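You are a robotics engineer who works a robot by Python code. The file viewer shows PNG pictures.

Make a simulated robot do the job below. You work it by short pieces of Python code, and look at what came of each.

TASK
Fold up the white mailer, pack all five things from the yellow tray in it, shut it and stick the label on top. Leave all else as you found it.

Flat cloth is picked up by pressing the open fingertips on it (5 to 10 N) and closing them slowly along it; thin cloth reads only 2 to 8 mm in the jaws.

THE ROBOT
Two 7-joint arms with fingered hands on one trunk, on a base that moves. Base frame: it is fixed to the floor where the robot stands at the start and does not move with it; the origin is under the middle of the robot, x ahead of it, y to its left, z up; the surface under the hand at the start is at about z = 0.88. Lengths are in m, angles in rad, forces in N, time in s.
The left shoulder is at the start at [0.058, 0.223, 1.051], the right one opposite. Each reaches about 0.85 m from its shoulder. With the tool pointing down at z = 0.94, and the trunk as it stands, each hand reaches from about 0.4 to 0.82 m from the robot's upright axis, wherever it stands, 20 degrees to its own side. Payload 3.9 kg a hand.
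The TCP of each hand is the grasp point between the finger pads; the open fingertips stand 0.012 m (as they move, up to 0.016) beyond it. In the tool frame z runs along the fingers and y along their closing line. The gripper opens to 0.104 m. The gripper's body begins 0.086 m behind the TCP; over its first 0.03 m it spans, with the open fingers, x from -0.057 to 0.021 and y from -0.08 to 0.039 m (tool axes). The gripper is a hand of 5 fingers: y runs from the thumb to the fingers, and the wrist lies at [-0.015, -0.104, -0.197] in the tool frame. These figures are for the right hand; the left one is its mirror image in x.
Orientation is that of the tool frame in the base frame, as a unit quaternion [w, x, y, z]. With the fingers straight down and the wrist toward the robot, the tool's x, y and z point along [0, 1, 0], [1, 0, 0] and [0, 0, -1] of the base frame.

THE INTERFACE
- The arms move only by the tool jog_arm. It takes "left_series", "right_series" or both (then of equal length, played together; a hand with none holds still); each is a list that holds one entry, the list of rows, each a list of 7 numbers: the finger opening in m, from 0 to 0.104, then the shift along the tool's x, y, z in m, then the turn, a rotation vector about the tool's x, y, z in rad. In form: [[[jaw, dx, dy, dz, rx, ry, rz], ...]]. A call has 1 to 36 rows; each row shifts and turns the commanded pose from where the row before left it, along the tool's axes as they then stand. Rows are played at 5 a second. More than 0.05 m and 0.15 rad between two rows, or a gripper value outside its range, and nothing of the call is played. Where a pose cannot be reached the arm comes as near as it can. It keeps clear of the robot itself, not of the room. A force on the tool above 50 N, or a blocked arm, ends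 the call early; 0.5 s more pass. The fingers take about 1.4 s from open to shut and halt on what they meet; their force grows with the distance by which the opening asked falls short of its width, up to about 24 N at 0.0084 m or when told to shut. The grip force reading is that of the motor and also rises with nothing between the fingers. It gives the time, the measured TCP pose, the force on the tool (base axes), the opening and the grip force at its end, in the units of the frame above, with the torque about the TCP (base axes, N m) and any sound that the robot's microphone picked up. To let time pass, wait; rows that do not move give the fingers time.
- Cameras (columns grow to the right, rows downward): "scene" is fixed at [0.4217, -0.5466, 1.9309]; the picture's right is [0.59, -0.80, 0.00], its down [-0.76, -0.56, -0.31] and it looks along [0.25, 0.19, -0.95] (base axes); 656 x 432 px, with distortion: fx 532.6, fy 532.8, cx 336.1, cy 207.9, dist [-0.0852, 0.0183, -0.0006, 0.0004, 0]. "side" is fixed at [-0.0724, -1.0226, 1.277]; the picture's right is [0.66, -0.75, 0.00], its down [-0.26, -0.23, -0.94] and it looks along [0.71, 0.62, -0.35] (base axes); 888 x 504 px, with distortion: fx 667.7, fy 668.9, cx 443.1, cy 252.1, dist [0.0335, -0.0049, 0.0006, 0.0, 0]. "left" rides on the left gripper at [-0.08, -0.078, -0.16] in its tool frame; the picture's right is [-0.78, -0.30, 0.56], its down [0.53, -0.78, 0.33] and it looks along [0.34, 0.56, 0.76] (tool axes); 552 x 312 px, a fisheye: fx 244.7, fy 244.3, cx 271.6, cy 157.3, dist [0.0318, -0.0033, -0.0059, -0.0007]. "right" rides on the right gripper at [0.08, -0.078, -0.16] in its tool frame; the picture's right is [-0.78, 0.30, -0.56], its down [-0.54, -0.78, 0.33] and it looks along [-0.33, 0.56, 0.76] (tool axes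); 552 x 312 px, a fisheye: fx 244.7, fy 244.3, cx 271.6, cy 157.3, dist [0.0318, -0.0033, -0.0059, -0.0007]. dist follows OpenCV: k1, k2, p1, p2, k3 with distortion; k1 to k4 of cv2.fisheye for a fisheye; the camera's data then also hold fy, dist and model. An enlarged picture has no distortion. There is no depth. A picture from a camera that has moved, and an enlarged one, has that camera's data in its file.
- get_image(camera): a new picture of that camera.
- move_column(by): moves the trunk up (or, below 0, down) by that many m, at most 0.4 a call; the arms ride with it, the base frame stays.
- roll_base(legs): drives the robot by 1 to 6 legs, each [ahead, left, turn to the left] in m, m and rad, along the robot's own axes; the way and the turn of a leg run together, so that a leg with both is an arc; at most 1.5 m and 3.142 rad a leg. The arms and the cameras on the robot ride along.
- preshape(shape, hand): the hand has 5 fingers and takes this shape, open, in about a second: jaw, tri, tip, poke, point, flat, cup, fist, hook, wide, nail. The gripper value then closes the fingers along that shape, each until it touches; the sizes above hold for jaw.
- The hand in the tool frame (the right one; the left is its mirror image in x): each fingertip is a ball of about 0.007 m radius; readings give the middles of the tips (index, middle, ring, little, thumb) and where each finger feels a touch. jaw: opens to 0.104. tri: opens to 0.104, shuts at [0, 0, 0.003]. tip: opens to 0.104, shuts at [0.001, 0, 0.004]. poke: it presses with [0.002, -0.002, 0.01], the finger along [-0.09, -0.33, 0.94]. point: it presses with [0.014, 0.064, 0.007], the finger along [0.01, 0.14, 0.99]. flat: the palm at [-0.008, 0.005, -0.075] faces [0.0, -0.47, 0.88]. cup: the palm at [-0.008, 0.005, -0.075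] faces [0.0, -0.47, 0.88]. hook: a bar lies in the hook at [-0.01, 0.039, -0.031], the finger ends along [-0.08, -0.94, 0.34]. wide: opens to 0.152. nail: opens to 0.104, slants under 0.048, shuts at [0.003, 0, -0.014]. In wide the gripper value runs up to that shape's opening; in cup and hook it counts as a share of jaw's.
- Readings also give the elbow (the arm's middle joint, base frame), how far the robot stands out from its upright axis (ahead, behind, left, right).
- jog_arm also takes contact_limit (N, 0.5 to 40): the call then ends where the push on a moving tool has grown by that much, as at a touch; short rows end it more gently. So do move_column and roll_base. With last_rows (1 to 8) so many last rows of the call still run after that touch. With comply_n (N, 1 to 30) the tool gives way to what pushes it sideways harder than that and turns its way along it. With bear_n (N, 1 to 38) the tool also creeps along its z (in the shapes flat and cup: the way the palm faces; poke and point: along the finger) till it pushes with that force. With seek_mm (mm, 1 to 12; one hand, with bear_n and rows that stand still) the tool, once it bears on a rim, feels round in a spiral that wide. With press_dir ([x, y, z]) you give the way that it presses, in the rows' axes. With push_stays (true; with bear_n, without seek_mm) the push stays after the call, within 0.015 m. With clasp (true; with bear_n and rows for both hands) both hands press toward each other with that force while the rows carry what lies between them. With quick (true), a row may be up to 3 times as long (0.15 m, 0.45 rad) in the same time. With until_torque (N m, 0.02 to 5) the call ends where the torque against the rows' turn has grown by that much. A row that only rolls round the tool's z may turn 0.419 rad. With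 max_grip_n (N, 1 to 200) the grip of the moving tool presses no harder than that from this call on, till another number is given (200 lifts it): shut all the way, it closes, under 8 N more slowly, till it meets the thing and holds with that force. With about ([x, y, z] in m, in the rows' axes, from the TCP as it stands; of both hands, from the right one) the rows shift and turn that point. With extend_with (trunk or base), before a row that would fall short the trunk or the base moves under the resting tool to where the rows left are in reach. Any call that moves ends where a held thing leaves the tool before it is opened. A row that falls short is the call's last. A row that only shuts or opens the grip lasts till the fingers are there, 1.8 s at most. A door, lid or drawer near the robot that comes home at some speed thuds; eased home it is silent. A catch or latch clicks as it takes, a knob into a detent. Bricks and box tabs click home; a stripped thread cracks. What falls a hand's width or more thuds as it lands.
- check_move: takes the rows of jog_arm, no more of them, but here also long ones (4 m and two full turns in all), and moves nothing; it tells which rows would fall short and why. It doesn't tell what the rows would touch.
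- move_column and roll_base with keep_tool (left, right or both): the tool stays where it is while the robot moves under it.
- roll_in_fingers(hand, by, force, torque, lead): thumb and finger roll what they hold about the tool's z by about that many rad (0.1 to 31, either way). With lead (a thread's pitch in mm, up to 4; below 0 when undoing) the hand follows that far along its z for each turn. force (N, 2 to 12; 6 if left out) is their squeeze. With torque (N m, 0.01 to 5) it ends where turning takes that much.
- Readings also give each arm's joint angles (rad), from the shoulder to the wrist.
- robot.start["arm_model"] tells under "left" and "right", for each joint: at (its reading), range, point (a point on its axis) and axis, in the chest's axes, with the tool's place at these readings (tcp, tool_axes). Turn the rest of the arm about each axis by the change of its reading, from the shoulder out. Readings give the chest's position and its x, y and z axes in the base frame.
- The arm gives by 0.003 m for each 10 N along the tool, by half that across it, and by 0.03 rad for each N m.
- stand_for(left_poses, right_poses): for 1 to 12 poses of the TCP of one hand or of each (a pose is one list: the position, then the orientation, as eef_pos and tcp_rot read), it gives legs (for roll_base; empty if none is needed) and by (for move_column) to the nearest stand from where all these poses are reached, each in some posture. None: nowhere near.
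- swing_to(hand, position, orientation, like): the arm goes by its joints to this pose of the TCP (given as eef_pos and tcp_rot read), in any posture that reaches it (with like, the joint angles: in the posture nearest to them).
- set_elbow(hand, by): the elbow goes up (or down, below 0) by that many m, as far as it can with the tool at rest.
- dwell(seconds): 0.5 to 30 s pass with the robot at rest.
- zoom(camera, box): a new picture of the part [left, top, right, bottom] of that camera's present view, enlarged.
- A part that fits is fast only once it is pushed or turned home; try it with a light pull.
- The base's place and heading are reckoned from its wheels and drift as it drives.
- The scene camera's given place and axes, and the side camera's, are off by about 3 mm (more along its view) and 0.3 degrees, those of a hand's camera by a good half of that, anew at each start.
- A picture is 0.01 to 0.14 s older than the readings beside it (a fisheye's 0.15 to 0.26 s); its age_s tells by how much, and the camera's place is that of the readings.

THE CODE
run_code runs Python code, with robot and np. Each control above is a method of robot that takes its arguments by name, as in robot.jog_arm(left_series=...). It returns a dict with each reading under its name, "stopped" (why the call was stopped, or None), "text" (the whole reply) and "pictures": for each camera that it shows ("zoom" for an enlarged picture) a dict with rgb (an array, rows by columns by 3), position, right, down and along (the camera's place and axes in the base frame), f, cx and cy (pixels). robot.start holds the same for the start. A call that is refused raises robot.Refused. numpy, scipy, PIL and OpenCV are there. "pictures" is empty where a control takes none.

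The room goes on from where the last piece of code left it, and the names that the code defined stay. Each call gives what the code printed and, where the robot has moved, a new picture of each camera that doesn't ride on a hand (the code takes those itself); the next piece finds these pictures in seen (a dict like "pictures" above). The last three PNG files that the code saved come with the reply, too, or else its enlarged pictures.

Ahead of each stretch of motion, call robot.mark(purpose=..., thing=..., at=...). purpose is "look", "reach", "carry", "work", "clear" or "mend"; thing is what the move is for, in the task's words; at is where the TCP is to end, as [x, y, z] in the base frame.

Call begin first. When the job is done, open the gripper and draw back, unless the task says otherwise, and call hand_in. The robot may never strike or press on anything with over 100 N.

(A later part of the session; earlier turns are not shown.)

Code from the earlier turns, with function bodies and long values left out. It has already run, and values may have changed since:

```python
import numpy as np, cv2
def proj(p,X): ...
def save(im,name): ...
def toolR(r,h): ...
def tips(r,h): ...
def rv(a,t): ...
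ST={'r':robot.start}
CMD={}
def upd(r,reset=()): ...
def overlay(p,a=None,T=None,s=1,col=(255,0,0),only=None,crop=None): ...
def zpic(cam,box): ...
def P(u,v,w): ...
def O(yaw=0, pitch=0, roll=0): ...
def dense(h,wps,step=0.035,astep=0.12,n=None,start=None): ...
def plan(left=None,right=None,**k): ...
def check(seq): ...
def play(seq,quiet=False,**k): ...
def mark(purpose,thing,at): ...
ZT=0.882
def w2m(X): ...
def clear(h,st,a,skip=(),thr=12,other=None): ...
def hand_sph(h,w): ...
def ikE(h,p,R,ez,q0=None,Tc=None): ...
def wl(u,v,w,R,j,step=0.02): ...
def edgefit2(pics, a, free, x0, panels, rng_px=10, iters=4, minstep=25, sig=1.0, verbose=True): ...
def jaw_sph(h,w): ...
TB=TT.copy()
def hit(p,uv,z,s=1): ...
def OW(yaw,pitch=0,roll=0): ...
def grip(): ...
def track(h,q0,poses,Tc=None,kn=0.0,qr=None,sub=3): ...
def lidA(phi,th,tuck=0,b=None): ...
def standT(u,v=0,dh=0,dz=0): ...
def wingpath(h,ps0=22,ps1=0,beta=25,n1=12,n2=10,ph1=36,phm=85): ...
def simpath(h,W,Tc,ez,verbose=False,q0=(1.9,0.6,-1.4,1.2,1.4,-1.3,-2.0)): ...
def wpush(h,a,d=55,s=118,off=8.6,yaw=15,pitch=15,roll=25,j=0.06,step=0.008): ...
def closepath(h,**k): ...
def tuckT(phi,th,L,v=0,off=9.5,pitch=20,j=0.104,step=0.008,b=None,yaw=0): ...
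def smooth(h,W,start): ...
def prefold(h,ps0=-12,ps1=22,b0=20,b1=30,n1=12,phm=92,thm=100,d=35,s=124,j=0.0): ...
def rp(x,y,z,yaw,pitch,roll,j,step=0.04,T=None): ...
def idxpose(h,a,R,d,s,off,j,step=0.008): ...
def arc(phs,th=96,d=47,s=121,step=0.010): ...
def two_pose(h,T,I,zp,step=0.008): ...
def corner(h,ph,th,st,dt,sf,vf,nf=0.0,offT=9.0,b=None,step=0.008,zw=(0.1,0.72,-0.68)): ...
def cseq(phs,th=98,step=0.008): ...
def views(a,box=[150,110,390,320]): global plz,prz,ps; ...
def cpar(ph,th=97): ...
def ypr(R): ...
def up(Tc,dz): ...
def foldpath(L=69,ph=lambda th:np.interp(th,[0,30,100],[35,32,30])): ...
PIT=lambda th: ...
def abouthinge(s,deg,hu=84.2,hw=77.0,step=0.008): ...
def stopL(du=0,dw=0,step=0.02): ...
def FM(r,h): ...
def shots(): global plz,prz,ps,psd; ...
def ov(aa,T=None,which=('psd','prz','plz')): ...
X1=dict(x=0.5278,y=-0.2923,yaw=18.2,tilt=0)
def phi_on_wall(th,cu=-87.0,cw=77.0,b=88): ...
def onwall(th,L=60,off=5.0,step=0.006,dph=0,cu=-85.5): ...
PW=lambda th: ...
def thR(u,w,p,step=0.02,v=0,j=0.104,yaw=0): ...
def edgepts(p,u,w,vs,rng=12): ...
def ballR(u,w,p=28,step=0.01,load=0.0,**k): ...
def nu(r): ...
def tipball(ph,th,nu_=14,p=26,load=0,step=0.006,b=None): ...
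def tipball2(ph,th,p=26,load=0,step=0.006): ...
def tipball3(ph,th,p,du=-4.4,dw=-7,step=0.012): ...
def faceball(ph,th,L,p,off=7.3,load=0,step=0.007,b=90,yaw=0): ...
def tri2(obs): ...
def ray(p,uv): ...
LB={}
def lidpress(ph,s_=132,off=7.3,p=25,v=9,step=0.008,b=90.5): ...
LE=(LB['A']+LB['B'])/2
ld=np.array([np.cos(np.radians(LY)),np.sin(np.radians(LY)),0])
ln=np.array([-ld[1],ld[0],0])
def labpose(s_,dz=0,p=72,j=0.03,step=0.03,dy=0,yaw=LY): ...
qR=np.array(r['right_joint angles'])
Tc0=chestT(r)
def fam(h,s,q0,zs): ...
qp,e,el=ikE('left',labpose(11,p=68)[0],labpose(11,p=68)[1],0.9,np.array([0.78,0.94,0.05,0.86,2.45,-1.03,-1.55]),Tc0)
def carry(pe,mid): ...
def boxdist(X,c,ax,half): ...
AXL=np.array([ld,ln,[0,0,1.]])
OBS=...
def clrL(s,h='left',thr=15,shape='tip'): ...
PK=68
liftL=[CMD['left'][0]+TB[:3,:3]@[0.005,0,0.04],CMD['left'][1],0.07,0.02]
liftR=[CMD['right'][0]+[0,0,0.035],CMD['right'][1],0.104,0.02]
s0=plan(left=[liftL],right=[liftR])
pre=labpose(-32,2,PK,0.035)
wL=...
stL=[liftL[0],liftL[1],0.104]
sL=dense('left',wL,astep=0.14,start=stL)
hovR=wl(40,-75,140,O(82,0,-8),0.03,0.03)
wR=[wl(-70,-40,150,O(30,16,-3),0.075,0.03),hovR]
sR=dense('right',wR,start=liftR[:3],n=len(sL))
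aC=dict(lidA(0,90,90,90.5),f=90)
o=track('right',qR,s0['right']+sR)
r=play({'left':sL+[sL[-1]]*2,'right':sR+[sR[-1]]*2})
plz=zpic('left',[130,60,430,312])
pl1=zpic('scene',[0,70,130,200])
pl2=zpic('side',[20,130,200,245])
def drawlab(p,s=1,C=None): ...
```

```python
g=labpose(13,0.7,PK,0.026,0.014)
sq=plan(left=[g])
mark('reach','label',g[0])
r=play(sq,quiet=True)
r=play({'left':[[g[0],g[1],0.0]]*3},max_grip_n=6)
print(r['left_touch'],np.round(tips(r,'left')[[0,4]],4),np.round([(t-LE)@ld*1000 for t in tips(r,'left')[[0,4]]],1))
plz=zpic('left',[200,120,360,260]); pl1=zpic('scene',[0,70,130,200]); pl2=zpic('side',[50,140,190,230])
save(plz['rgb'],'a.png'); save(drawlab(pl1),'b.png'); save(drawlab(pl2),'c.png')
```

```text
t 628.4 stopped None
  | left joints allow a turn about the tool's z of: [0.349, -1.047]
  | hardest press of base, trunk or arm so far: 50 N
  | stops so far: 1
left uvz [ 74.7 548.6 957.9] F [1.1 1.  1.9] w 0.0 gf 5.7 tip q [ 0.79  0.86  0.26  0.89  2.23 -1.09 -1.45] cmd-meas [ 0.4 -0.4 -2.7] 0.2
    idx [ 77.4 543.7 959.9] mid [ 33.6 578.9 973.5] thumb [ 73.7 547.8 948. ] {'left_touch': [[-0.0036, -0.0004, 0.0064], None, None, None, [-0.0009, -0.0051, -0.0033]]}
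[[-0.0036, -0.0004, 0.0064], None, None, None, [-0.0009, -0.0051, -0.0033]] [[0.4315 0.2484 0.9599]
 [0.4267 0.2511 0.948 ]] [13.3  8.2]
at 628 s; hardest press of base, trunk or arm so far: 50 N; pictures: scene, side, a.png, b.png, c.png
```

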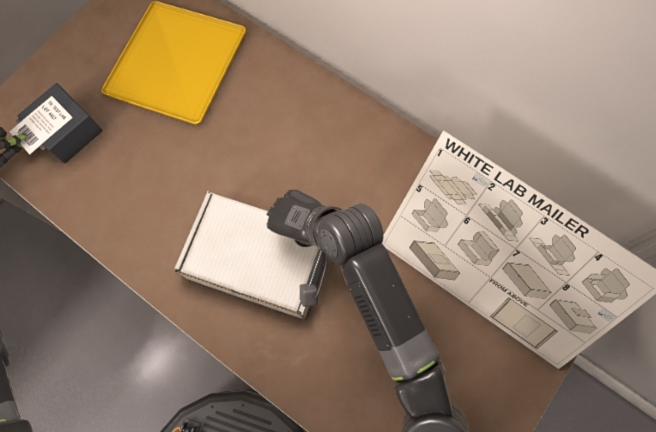

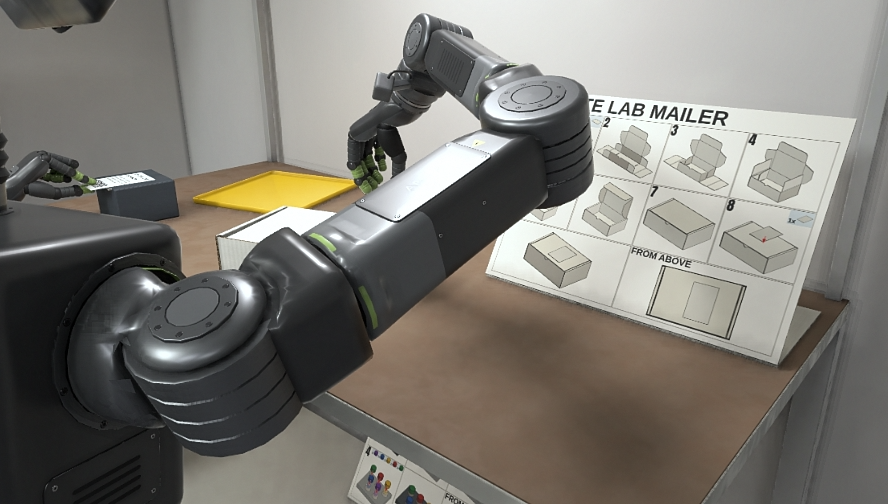

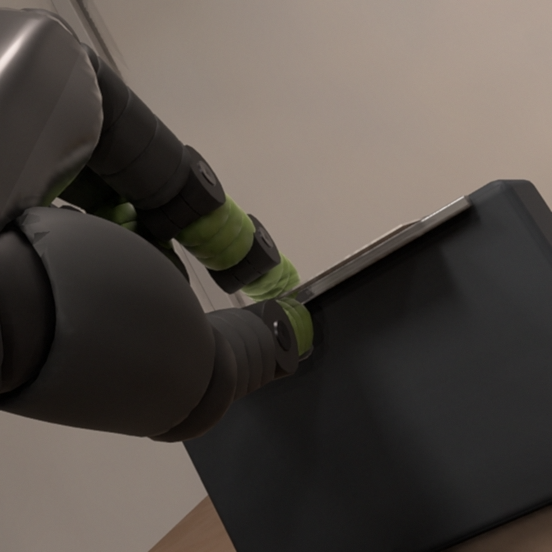

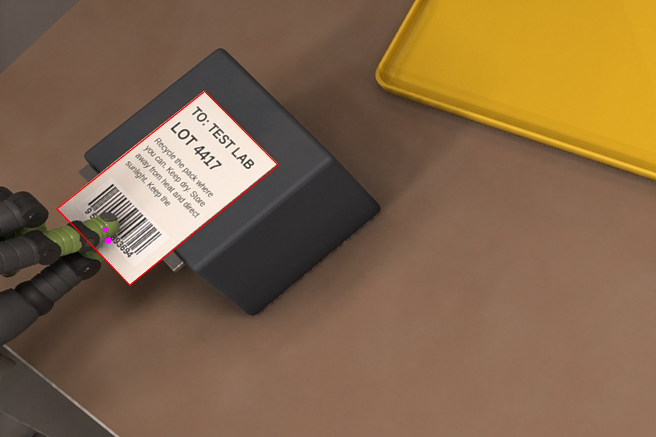

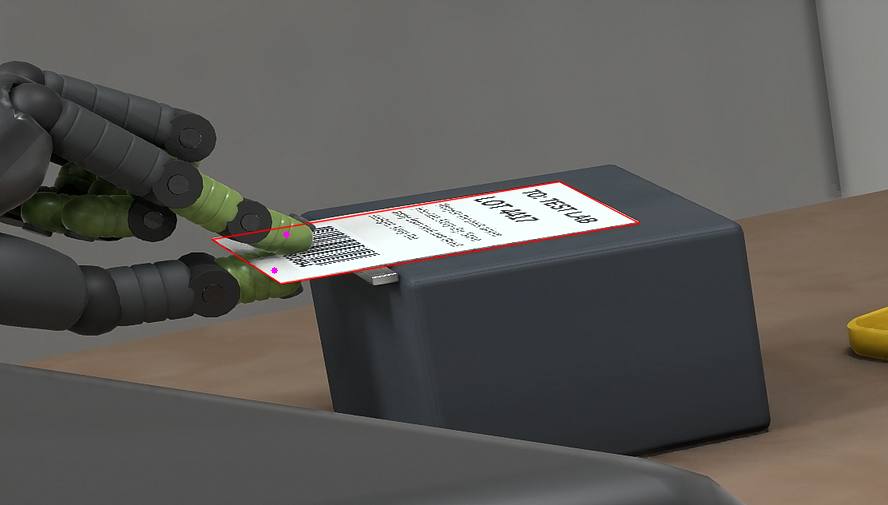

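```python
w=[labpose(12,8,PK,0.0,0.005),labpose(8,25,PK,0.0,0.012),labpose(2,58,PK,0.0,0.018)]
sq=plan(left=w); sq['left']+=[sq['left'][-1]]*2
mark('carry','label',w[-1][0])
r=play(sq)
print(r['left_touch'],np.round(tips(r,'left')[[0,4]],4))
plz=zpic('left',[150,80,420,312]); pl1=zpic('scene',[0,70,130,200]); pl2=zpic('side',[30,110,200,230])
save(plz['rgb'],'a.png'); save(drawlab(pl1),'b.png'); save(drawlab(pl2),'c.png')
```

```text
t 630.3 stopped None
  | left joints allow a turn about the tool's z of: [0.524, -0.873]
  | hardest press of base, trunk or arm so far: 50 N
  | stops so far: 1
left uvz [  63.5  555.1 1014.5] F [-0.1 -0.1  0.1] w 0.0 gf 6.0 tip q [ 0.82  0.92  0.25  0.97  2.2  -1.06 -1.31] cmd-meas [ 1.8 -2.1 -2. ] 0.3
    idx [  66.3  550.6 1015.6] mid [  17.9  588.1 1034.6] thumb [  63.4  555.  1006.1] {'left_touch': [[-0.0025, -0.0022, 0.0042], None, None, None, [-0.0009, -0.0022, 0.003]]}
[[-0.0025, -0.0022, 0.0042], None, None, None, [-0.0009, -0.0022, 0.003]] [[0.4188 0.2515 1.0156]
 [0.4147 0.2548 1.0061]]
at 630 s; hardest press of base, trunk or arm so far: 50 N; pictures: scene, side, a.png, b.png, c.png
```

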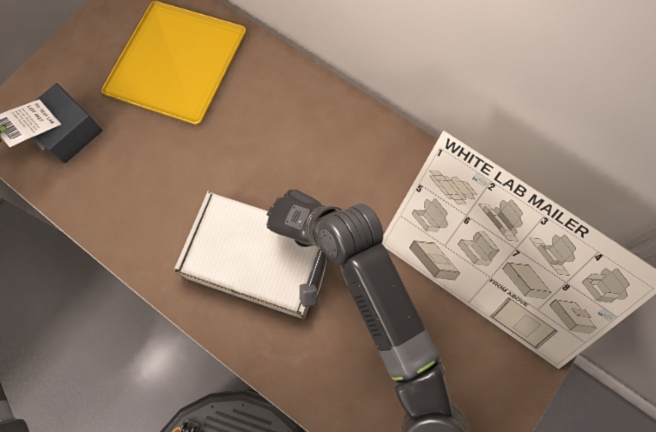

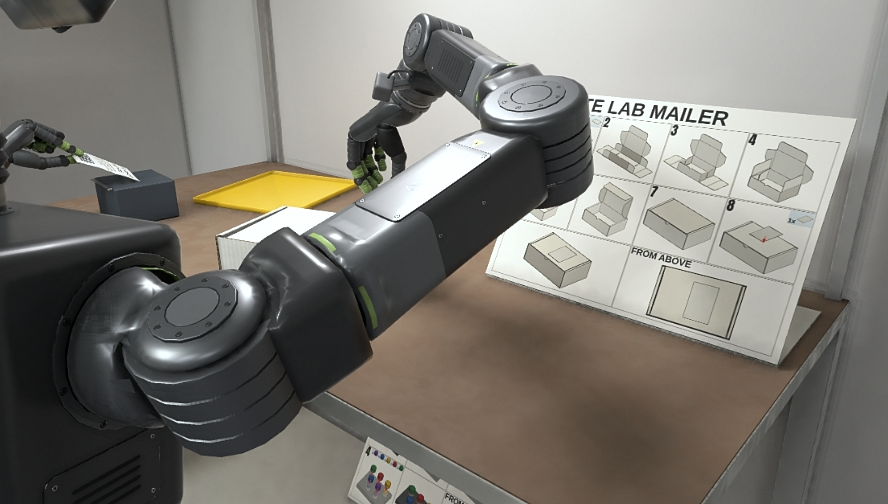

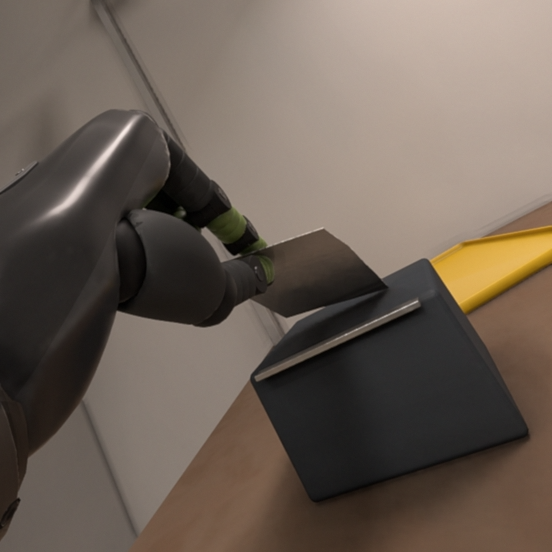

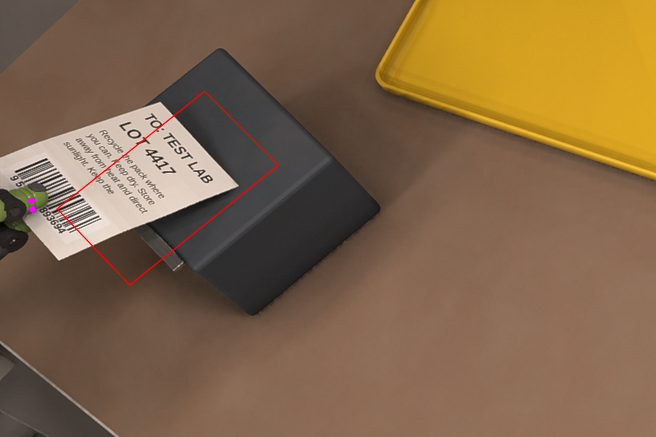

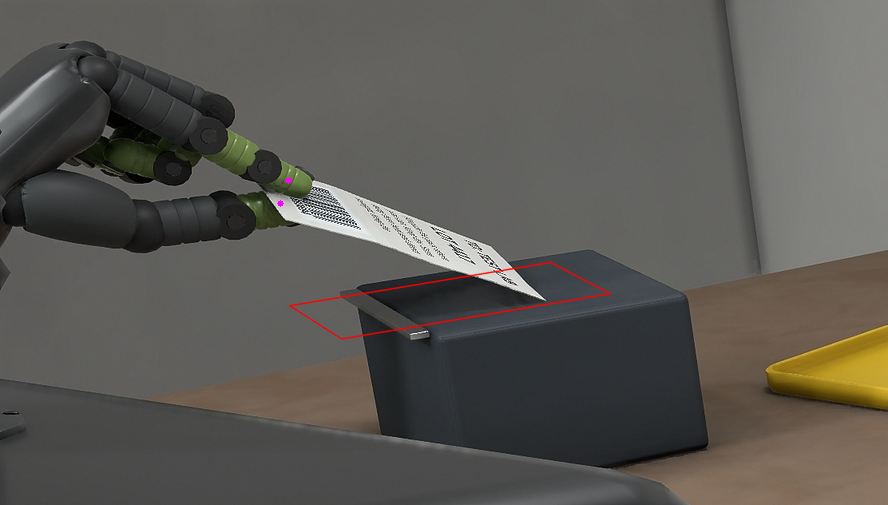

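```python
# corners: B (near right), C (far right), D (far left), A (near left)
obs={'B':[(pl1,(58,260)),(plz,(324,228))],'C':[(pl1,(238,187)),(pl2,(546,300)),(plz,(388,287))],'D':[(pl1,(162,102)),(pl2,(493,248)),(plz,(287,317))]}
r=ST['r']; pL=np.array(r['left_eef_pos']); RL=toolR(r,'left')
for k,ob in obs.items():
    X,e=tri2(ob); print(k,np.round(X,4),e,np.round(RL.T@(X-pL)*1000,1))
z=zpic('left',[230,170,360,260]); save(z['rgb'],'a.png')
z2=zpic('side',[70,135,150,190]); save(z2['rgb'],'b.png')
```

```text
B [0.401  0.2146 1.0084] [np.float64(1.1), np.float64(1.1)] [-41.8  -8.8  -4.8]
C [0.5007 0.2057 0.9561] [np.float64(0.3), np.float64(1.8), np.float64(2.0)] [-36.  -19.8 107.4]
D [0.5141 0.2788 0.9671] [np.float64(0.5), np.float64(2.6), np.float64(2.4)] [ 38.2  -8.2 105.6]
at 630 s; hardest press of base, trunk or arm so far: 50 N; pictures: a.png, b.png
```

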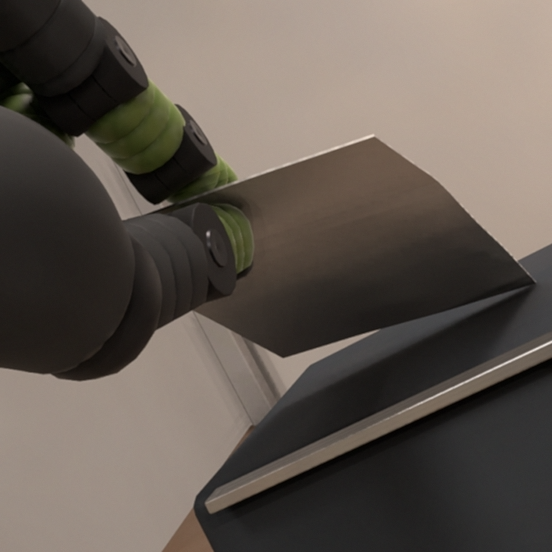

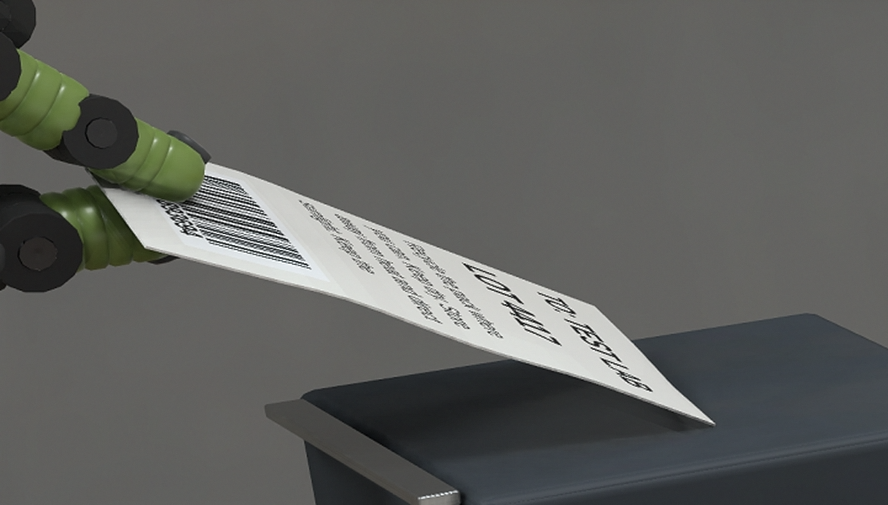

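```python
r=ST['r']; qL=np.array(r['left_joint angles']); qR=np.array(r['right_joint angles'])
def OL(yaw,p,spin): return O(yaw,p,0)@rv([0,0,1],np.radians(spin))
LT={'B':np.array([-41.8,-8.8,-4.8]),'C':np.array([-36,-19.8,107.4]),'D':np.array([38.2,-8.2,105.6])}
for sp in (-9,0,9):
    R=OL(0,45,sp); print(sp,{k:np.round(TB[:3,:3].T@R@v) for k,v in LT.items()})
abv=wl(-12,-21,192,OL(0,45,-8),0.0,0.035)
wL=[labpose(2,95,60,0.0,0.025),[np.array([0.45,0.13,1.105]),OW(-14,41,0),0,0.045],[np.array([0.495,-0.10,1.12]),OW(-4,28,0)@rv([0,0,1],np.radians(-3)),0,0.045],abv]
sL=dense('left',wL,astep=0.12)
sR=dense('right',[wl(40,-118,135,O(82,0,-8),0.03,0.01)],n=len(sL))
o=track('left',qL,sL)
for i in range(0,len(o),2): print(i,np.round(o[i][0],2),np.round(o[i][1],2),round(o[i][2]*1000,1),np.round(sL[i][0]+sL[i][1]@LT['C']/1000,3),clear('left',sL[i],aC,thr=15,other=sR[i]))
print(np.round(o[-1][0],2),clear('left',sL[-1],aC,thr=25,other=sR[-1]))
c=check({'left':sL+[wl(-38,-21,101,OL(0,48,-8),0.0)[:3]],'right':sR+[sR[-1]]})
```

```text
-9 {'B': array([ -5., -43.,   2.]), 'C': array([ 66., -39., -86.]), 'D': array([ 65.,  36., -85.])}
0 {'B': array([-10., -42.,  -3.]), 'C': array([ 62., -36., -90.]), 'D': array([ 69.,  38., -80.])}
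9 {'B': array([-14., -40.,  -7.]), 'C': array([ 58., -32., -94.]), 'D': array([ 73.,  39., -76.])}
0 [ 0.89  0.98  0.15  1.    2.14 -1.03 -1.2 ] [0.04 0.07 0.92] 0.0 [0.498 0.206 0.969] []
2 [ 1.08  1.08 -0.07  1.06  2.01 -1.07 -0.96] [0.03 0.08 0.97] 0.0 [0.491 0.182 0.993] []
4 [ 1.24  1.11 -0.28  1.31  1.83 -1.08 -0.6 ] [0.04 0.09 0.99] 0.0 [0.495 0.097 1.01 ] []
6 [ 1.32  1.11 -0.42  1.56  1.61 -1.05 -0.21] [0.04 0.09 1.  ] 0.0 [0.505 0.024 1.015] []
8 [ 1.45  1.03 -0.55  1.76  1.33 -1.14  0.18] [0.08 0.08 1.01] 0.0 [ 0.517 -0.051  1.017] []
10 [ 1.59  0.87 -0.67  1.86  1.12 -1.33  0.48] [0.13 0.06 1.03] 0.0 [ 0.525 -0.122  1.017] []
12 [ 1.64  0.73 -0.78  1.99  0.88 -1.45  0.77] [0.17 0.04 1.03] 0.0 [ 0.544 -0.184  1.017] []
14 [ 1.67  0.56 -0.91  2.08  0.6  -1.62  1.03] [0.22 0.01 1.04] 0.0 [ 0.565 -0.239  1.012] []
16 [ 1.69  0.37 -1.06  2.09  0.34 -1.8   1.22] [ 0.26 -0.04  1.04] 0.0 [ 0.583 -0.289  1.002] []
18 [ 1.69  0.17 -1.22  2.02  0.13 -1.97  1.37] [ 0.29 -0.1   1.04] 0.0 [ 0.597 -0.332  0.988] []
[ 1.69  0.17 -1.22  2.02  0.13 -1.97  1.37] []
20 rows; every row is in reach
left fingertips at the last pose, as now bent (base frame): [[0.503, -0.323, 0.984], [0.451, -0.33, 1.022], [0.439, -0.317, 1.023], [0.43, -0.308, 1.023], [0.495, -0.326, 0.977]]
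right fingertips at the last pose, as now bent (base frame): [[0.594, -0.371, 1.013], [0.61, -0.367, 1.016], [0.625, -0.364, 1.021], [0.639, -0.36, 1.036], [0.607, -0.414, 1.015]]
at 630 s; hardest press of base, trunk or arm so far: 50 N; pictures: scene, side
```

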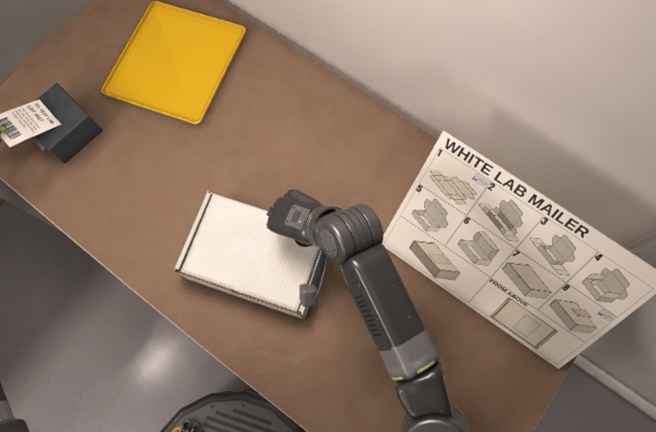

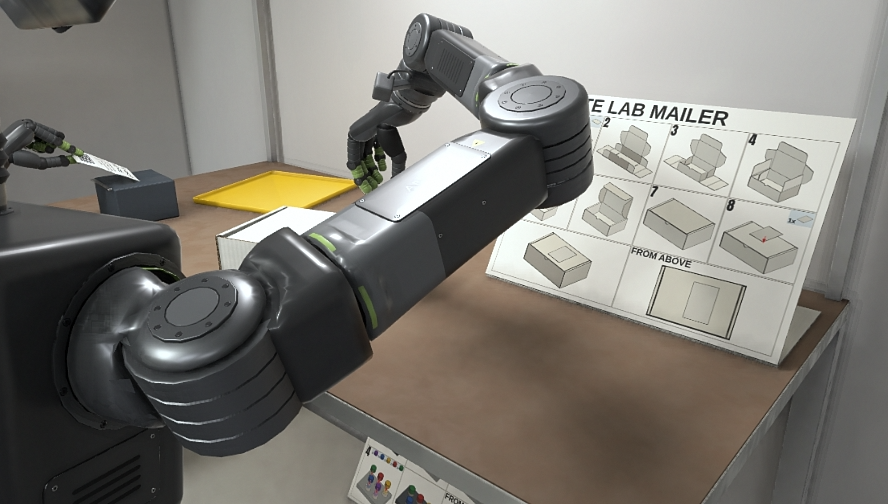

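```python
mark('carry','label',abv[0])
r=play({'left':sL+[sL[-1]]*3,'right':sR+[sR[-1]]*3}); print(r['left_elbow'],r['left_touch'])
plz=zpic('left',[170,80,450,312]); ps=zpic('scene',[170,170,350,330]); prz=zpic('right',[0,0,400,312]); psd=zpic('side',[200,100,450,300])
def drawT(p,s=1,CT=None):
    pL=np.array(ST['r']['left_eef_pos']); RL=toolR(ST['r'],'left'); C=CT or LT
    return drawlab(p,s,np.array([pL+RL@v/1000 for v in (C['B'],C['C'],C['D'],C['B']+C['D']-C['C'])]))
save(drawT(plz,2),'a.png'); save(drawT(ps,2),'b.png'); save(drawT(prz,2),'c.png')
```

```text
t 635.6 stopped None
  | left joints allow a turn about the tool's z of: [4.538, 0.0]
  | right joints allow a turn about the tool's z of: [2.094, -1.047]
  | hardest press of base, trunk or arm so far: 50 N
  | stops so far: 1
left uvz [ -11.8  -20.2 1074.5] F [-0.3  1.   0.1] w 0.0 gf 5.6 tip q [ 1.69  0.19 -1.22  2.04  0.14 -1.97  1.37] cmd-meas [-0.2 -0.8 -0.5] 0.4
    idx [  -7.   -22.6 1074. ] mid [ -55.8  -11.4 1114. ] thumb [ -14.6  -21.5 1067.7] {'left_touch': [[-0.0022, -0.0003, 0.0038], None, None, None, [-0.002, -0.0016, 0.0029]]}
right uvz [  38.7 -118.3 1019.2] F [ 0.   0.4 -0.8] w 0.0299 gf 0.1 jaw q [ 2.11  0.59 -1.66  1.29  2.18 -1.2  -0.8 ] cmd-meas [ 1.3  0.3 -2.2] 0.2
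    idx [  36.9  -96.3 1013.8] mid [  53.   -97.5 1017.1] thumb [  35.2 -140.9 1016.5] {}
[0.2893, -0.0954, 1.0433] [[-0.0022, -0.0003, 0.0038], None, None, None, [-0.002, -0.0016, 0.0029]]
at 636 s; hardest press of base, trunk or arm so far: 50 N; pictures: scene, side, a.png, b.png, c.png
```

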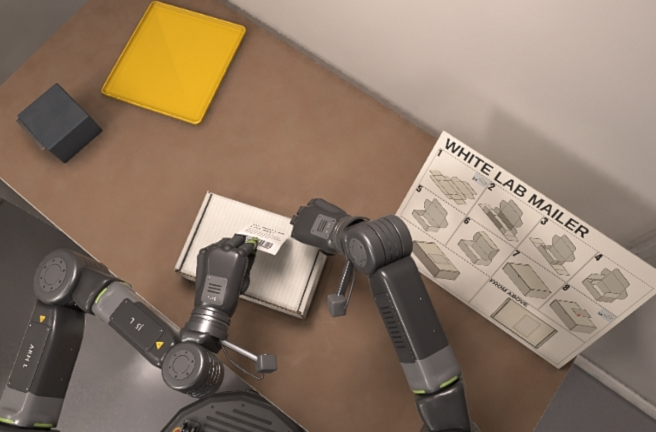

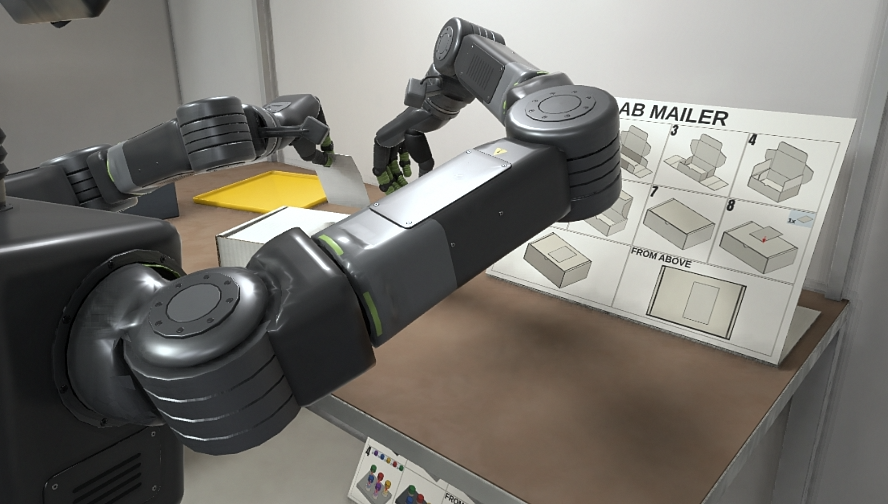

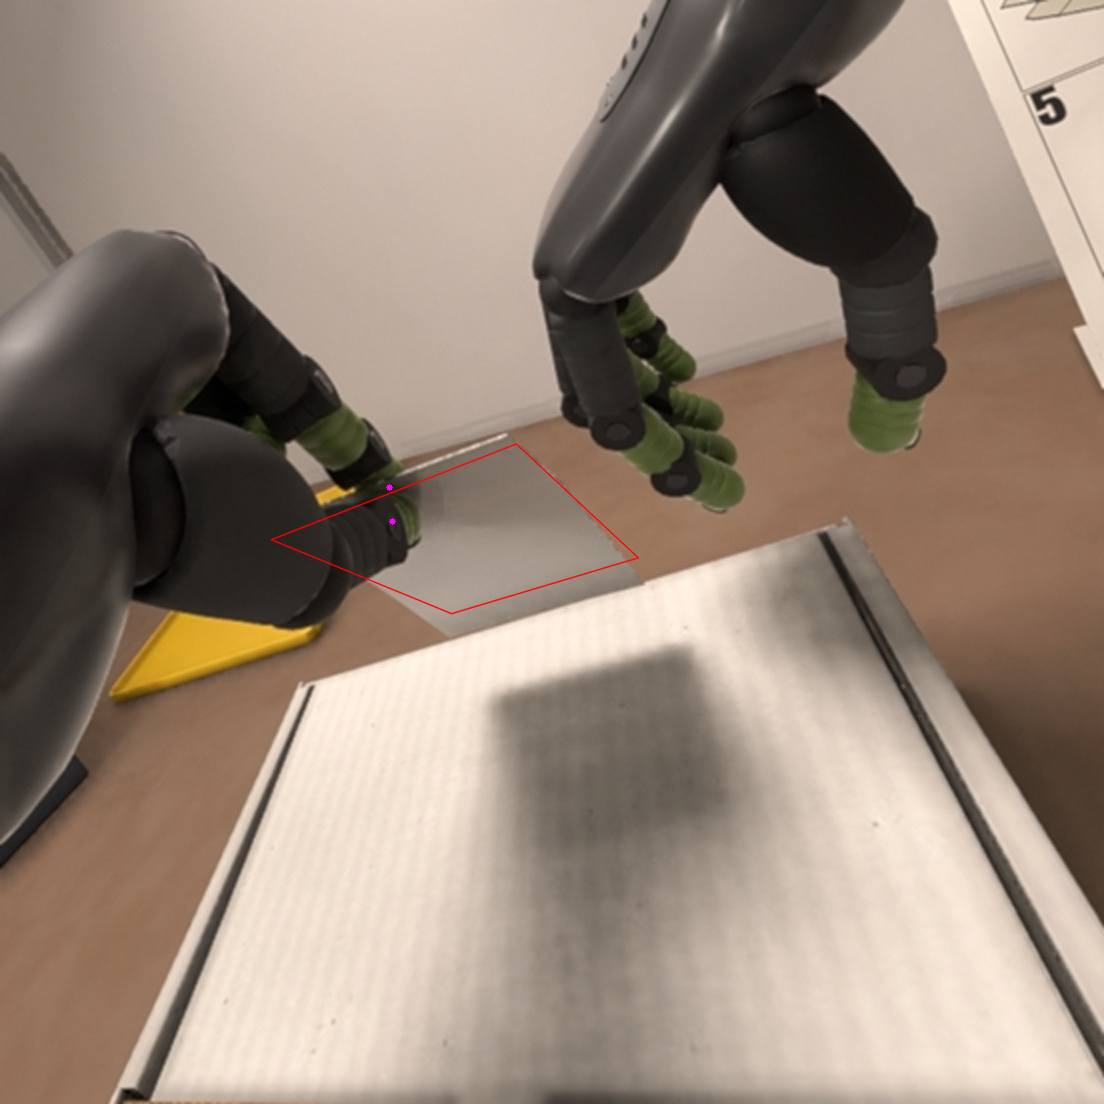

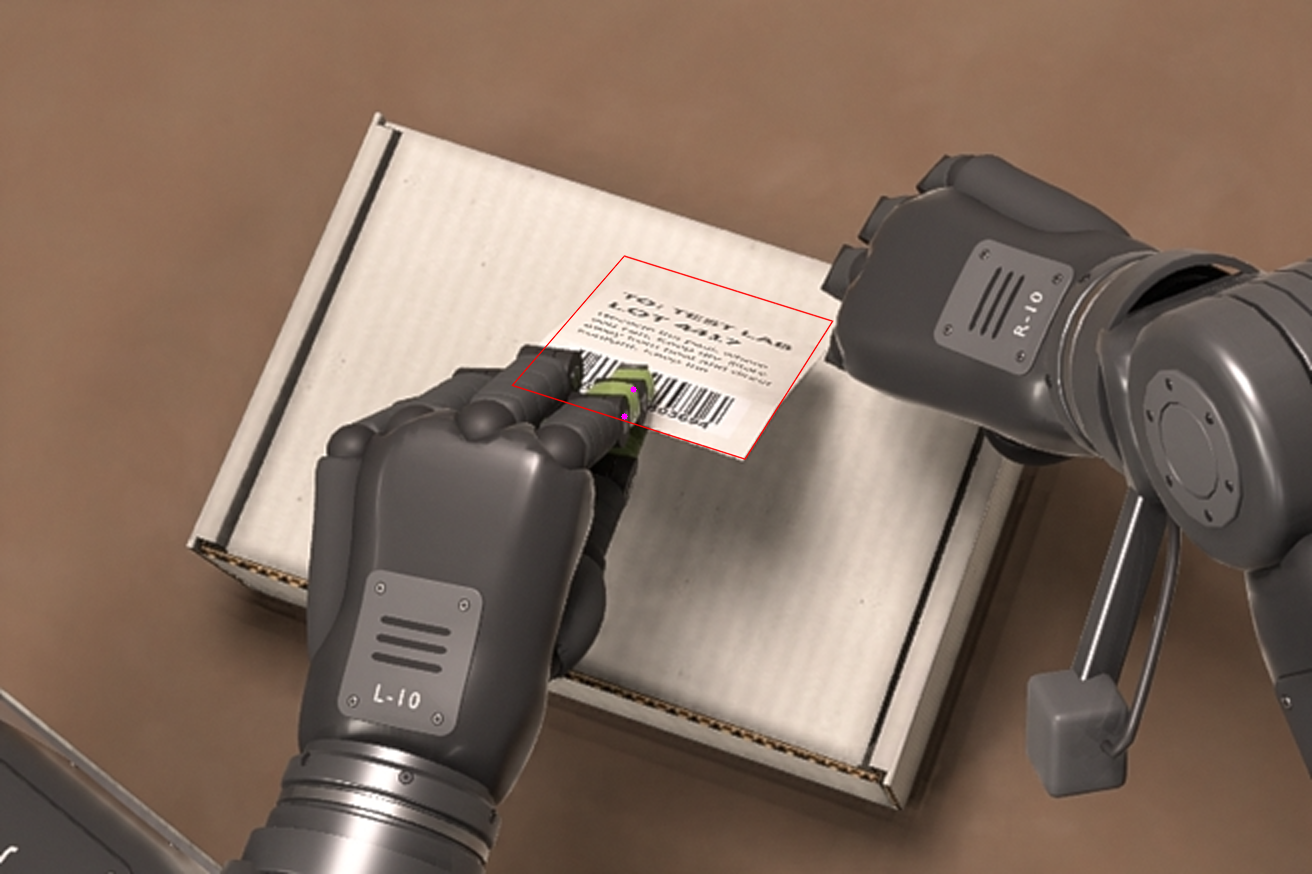

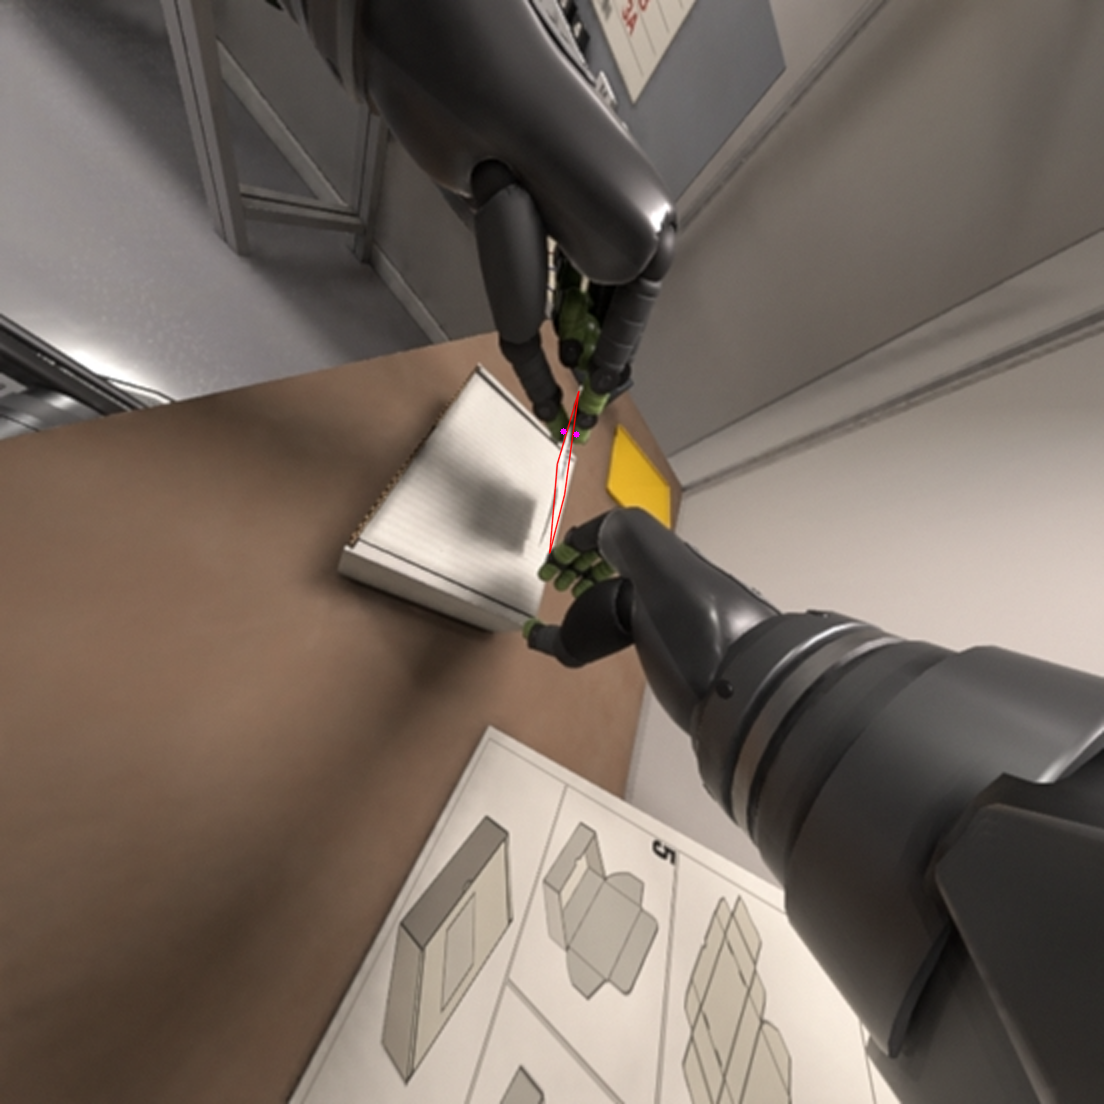

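```python
z2=zpic('side',[295,135,395,220]); z3=zpic('scene',[235,210,305,262])
save(z2['rgb'],'a.png'); save(np.clip((z3['rgb'].astype(float)-170)*3,0,255).astype(np.uint8),'b.png')
aC=dict(lidA(-0.5,90,90,90.5),f=90)
for pics in ([ps],[plz],[ps,plz,prz]):
    T,aa,d=edgefit2(pics,aC,['x','y','yaw'],X1,['b','or','ol'],rng_px=8,iters=4,minstep=20); print(np.round(w2m(T[:3,3][None]),1))
save(overlay(ps,aC,s=2),'c.png')
```

```text
{'x': 0.5282, 'y': -0.2874, 'yaw': 17.6905} n 98 inl 80 med 0.48
[[   1.9    4.5 -882. ]]
{'x': 0.5283, 'y': -0.2917, 'yaw': 17.477} n 65 inl 57 med 0.07
[[ 7.00e-01  5.00e-01 -8.82e+02]]
{'x': 0.5275, 'y': -0.2873, 'yaw': 17.2893} n 266 inl 227 med 0.53
[[   1.3    4.8 -882. ]]
at 636 s; hardest press of base, trunk or arm so far: 50 N; pictures: a.png, b.png, c.png
```

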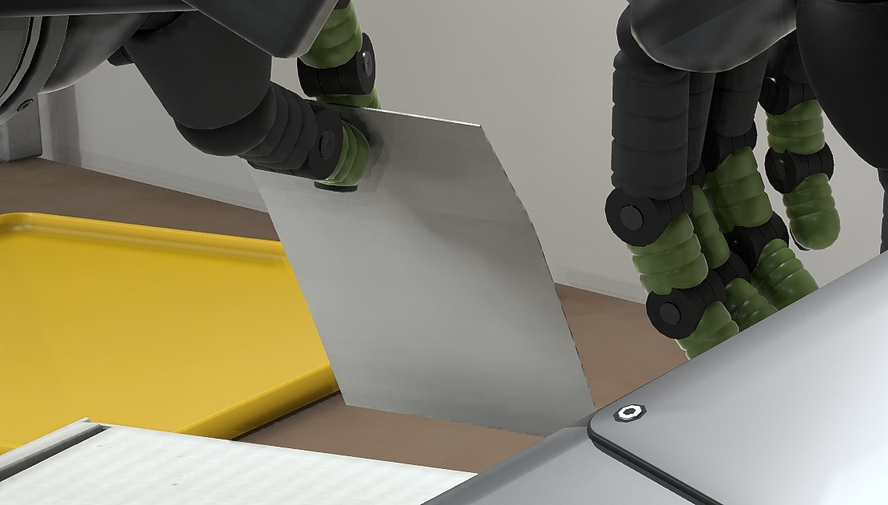

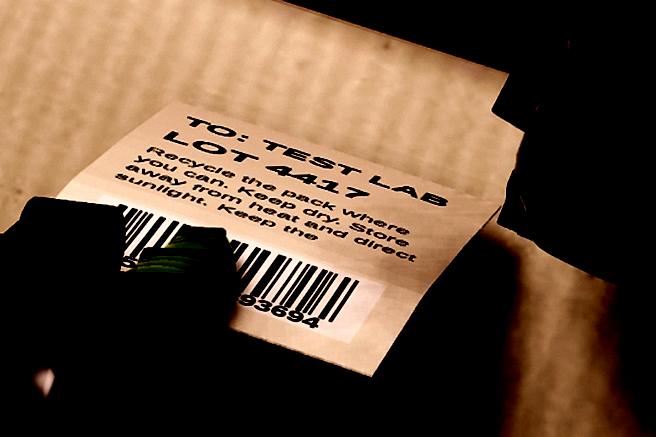

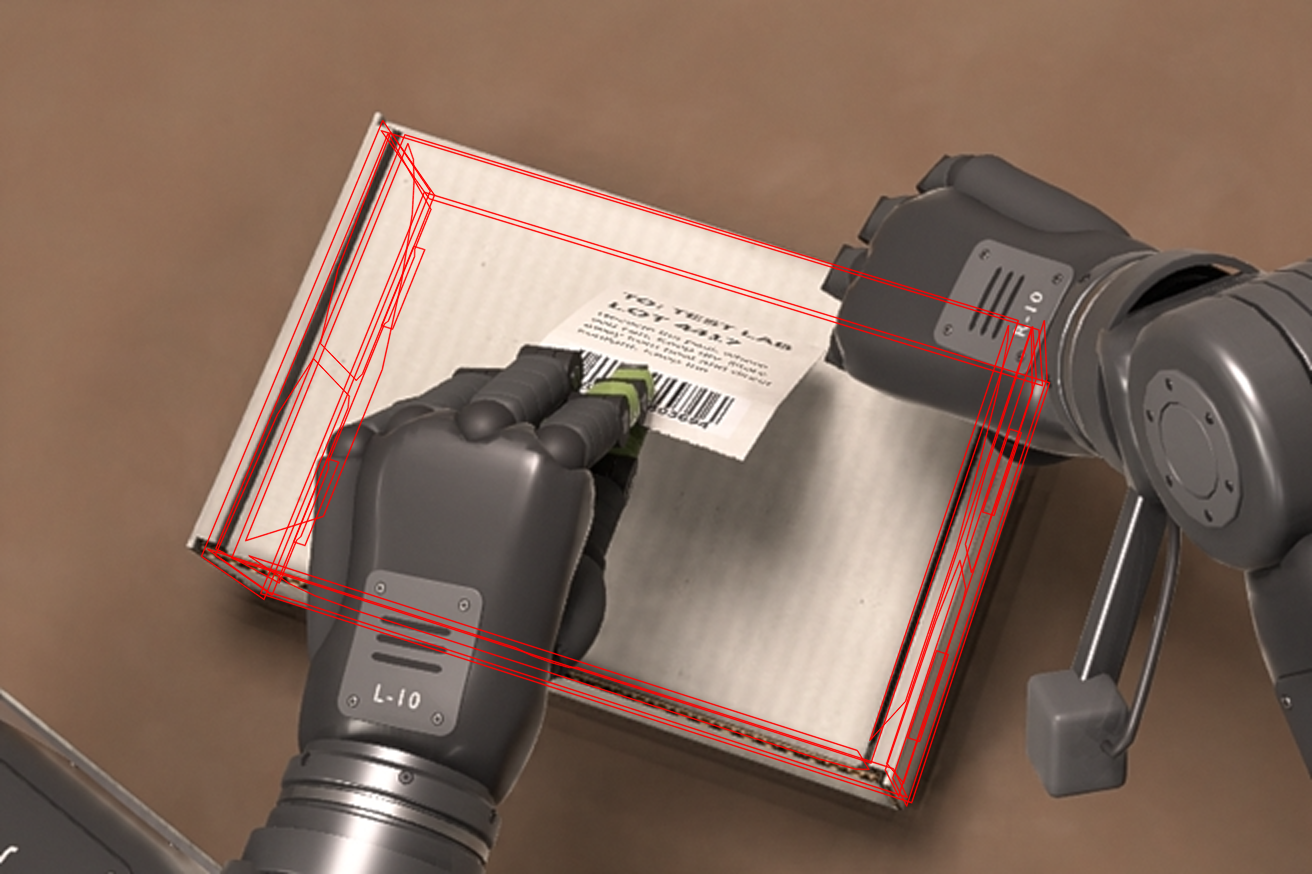

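```python
h2=lambda u,v:((u+.5)/2-.5,(v+.5)/2-.5)
obs={'B':[(z3,(372,377)),(z2,(481,126)),(plz,h2(506,435))],'C':[(z3,(501,206)),(plz,h2(645,584))],'D':[(z3,(174,102)),(z2,(346,404)),(plz,h2(449,635))]}
r=ST['r']; pL=np.array(r['left_eef_pos']); RL=toolR(r,'left'); LM={}
for k,ob in obs.items():
    X,e=tri2(ob); LM[k]=w2m(X[None])[0]; LT[k]=RL.T@(X-pL)*1000; print(k,np.round(LM[k],1),e,np.round(LT[k],1))
e1=LM['D']-LM['C']; print('far edge',np.round(e1,1),'yaw',np.degrees(np.arctan2(-e1[0],e1[1])),'roll',np.degrees(np.arcsin(e1[2]/np.linalg.norm(e1))))
# box corners as the scene camera sees them
print([np.round(w2m(hit(ps,uv,ZT+0.078,2)[None])[0],1) for uv in ((378,114),(188,546),(893,790))])
fam('left',wl(-38,-20,101,OL(0,48,-8),0),np.array(r['left_joint angles']),(1.0,1.06,1.12,1.18,1.24))
```

```text
B [-18.7 -62.9 196.6] [np.float64(0.3), np.float64(0.7), np.float64(1.0)] [-42.1  -7.7  -7.7]
C [ 43.8 -59.1 101.9] [np.float64(0.6), np.float64(0.6)] [-35.  -29.5 103.5]
D [ 44.2  16.8 104.8] [np.float64(0.4), np.float64(0.7), np.float64(1.0)] [ 39.9 -17.1 101.6]
far edge [ 0.4 75.9  2.9] yaw -0.2988848045312694 roll 2.1691657303290035
[array([ 84.5, 126.6,  78. ]), array([-81.2, 129.9,  78. ]), array([ -86.9, -126.1,   78. ])]
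  ez 1.0 [ 1.59  0.21 -1.49  2.15 -0.06 -2.02  1.58] err 0.0 [ 0.284 -0.09   1.   ] margin -0.01
  ez 1.06 [ 1.78  0.21 -1.65  2.15  0.13 -2.01  1.8 ] err 0.0 [ 0.287 -0.089  1.06 ] margin -0.01
  ez 1.12 [ 1.98  0.18 -1.81  2.15  0.32 -1.97  2.03] err 0.0 [ 0.284 -0.099  1.12 ] margin 0.04
  ez 1.18 [ 2.18  0.12 -1.97  2.15  0.5  -1.88  2.25] err 0.0 [ 0.273 -0.124  1.18 ] margin 0.13
  ez 1.24 [ 2.4   0.   -2.14  2.15  0.67 -1.73  2.47] err 0.0 [ 0.252 -0.169  1.24 ] margin 0.28
at 636 s; hardest press of base, trunk or arm so far: 50 N; pictures: none, as the robot has not moved
```

```python
Rlay=TB[:3,:3]@rv([0,0,1],np.radians(-0.8))@rv([1,0,0],np.radians(-2.0))@TB[:3,:3].T@CMD['left'][1]
def pin(u,w,v=-19.5,j=0.0,step=0.012,R=None):
    R=Rlay if R is None else R
    return [P(u,v,w-0.5)-R@np.array([-0.002,-0.001,0.0035]),R,j,step]
print(np.round(w2m(CMD['left'][0]+CMD['left'][1]@np.array([-0.002,-0.001,0.0035])),1))
s_=pin(2,165); print({k:np.round(w2m(s_[0]+s_[1]@v/1000),1) for k,v in LT.items()})
wL=[pin(3,172,v=-18.5),pin(1.5,164,v=-18.5,step=0.007),pin(-12,152.5,v=-18.5),pin(-26,134,v=-18.5),pin(-34,116,v=-18.5),pin(-36.5,103,v=-18.5,step=0.008)]
sq=plan(left=wL); sq['left']+=[sq['left'][-1]]*2
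print(clear('left',wL[-1],aC,thr=15,other=CMD['right']))
o=track('left',np.array(r['left_joint angles']),sq['left']); print(np.round(o[-1][0],2),np.round(o[-1][1],3),o[-1][2])
c=check(sq)
```

```text
[-10.  -23.1 189. ]
{'B': array([ -7.2, -59.7, 173.1]), 'C': array([ 55.4, -59.9,  78.4]), 'D': array([56.5, 16. , 78.4])}
[('thumb', 'f', 15), ('thumb', 'lid', 15)]
[ 1.52  0.23 -1.38  2.17 -0.04 -1.99  1.52] [ 0.277 -0.086  0.985] 1.9229626863835638e-16
12 rows; every row is in reach
left fingertips at the last pose, as now bent (base frame): [[0.501, -0.319, 0.988], [0.451, -0.323, 1.028], [0.438, -0.31, 1.029], [0.43, -0.301, 1.029], [0.494, -0.322, 0.982]]
at 636 s; hardest press of base, trunk or arm so far: 50 N; pictures: scene, side
```

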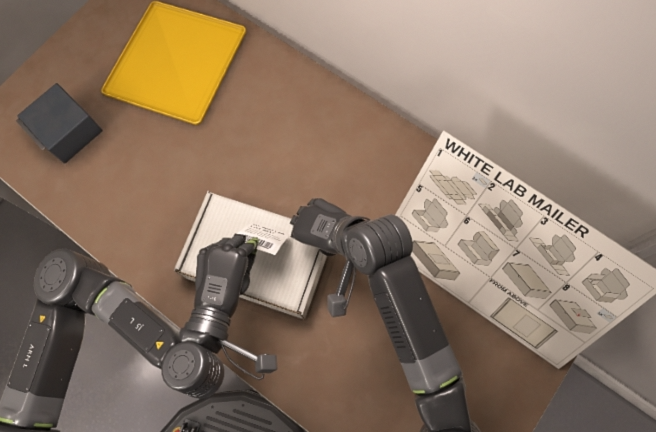

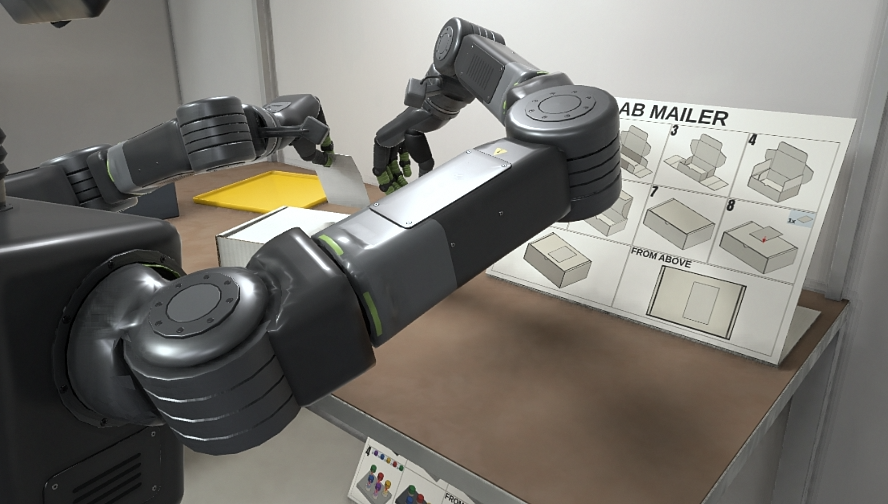

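```python
V0=-17.5
wL=[pin(3.5,172,v=V0),pin(2.5,164,v=V0,step=0.007),pin(-11.5,152.5,v=V0),pin(-25.5,134,v=V0),pin(-33.5,116,v=V0),pin(-36,103,v=V0,step=0.008)]
sq=plan(left=wL); sq['left']+=[sq['left'][-1]]*2
mark('carry','label',wL[-1][0])
r=play(sq); print(r['left_elbow'],r['left_touch'])
plz=zpic('left',[200,100,420,312]); ps=zpic('scene',[170,170,350,330]); prz=zpic('right',[110,70,270,230])
save(plz['rgb'],'a.png'); save(ps['rgb'],'b.png'); save(prz['rgb'],'c.png')
```

```text
t 638.2 stopped None
  | left joints allow a turn about the tool's z of: [5.061, 0.0]
  | hardest press of base, trunk or arm so far: 50 N
  | stops so far: 1
left uvz [-38.3 -13.5 989.7] F [-0.8  0.6  0.7] w 0.0 gf 5.7 tip q [ 1.53  0.24 -1.37  2.19 -0.03 -2.01  1.5 ] cmd-meas [ 0.4 -1.7 -2.3] 0.2
    idx [-33.5 -16.  989.3] mid [ -82.2   -2.9 1028.8] thumb [-41.1 -15.  982.9] {'left_touch': [[-0.0016, -0.0012, 0.0029], None, None, None, [-0.0008, -0.0011, 0.0027]]}
[0.2753, -0.0851, 0.9819] [[-0.0016, -0.0012, 0.0029], None, None, None, [-0.0008, -0.0011, 0.0027]]
at 638 s; hardest press of base, trunk or arm so far: 50 N; pictures: scene, side, a.png, b.png, c.png
```

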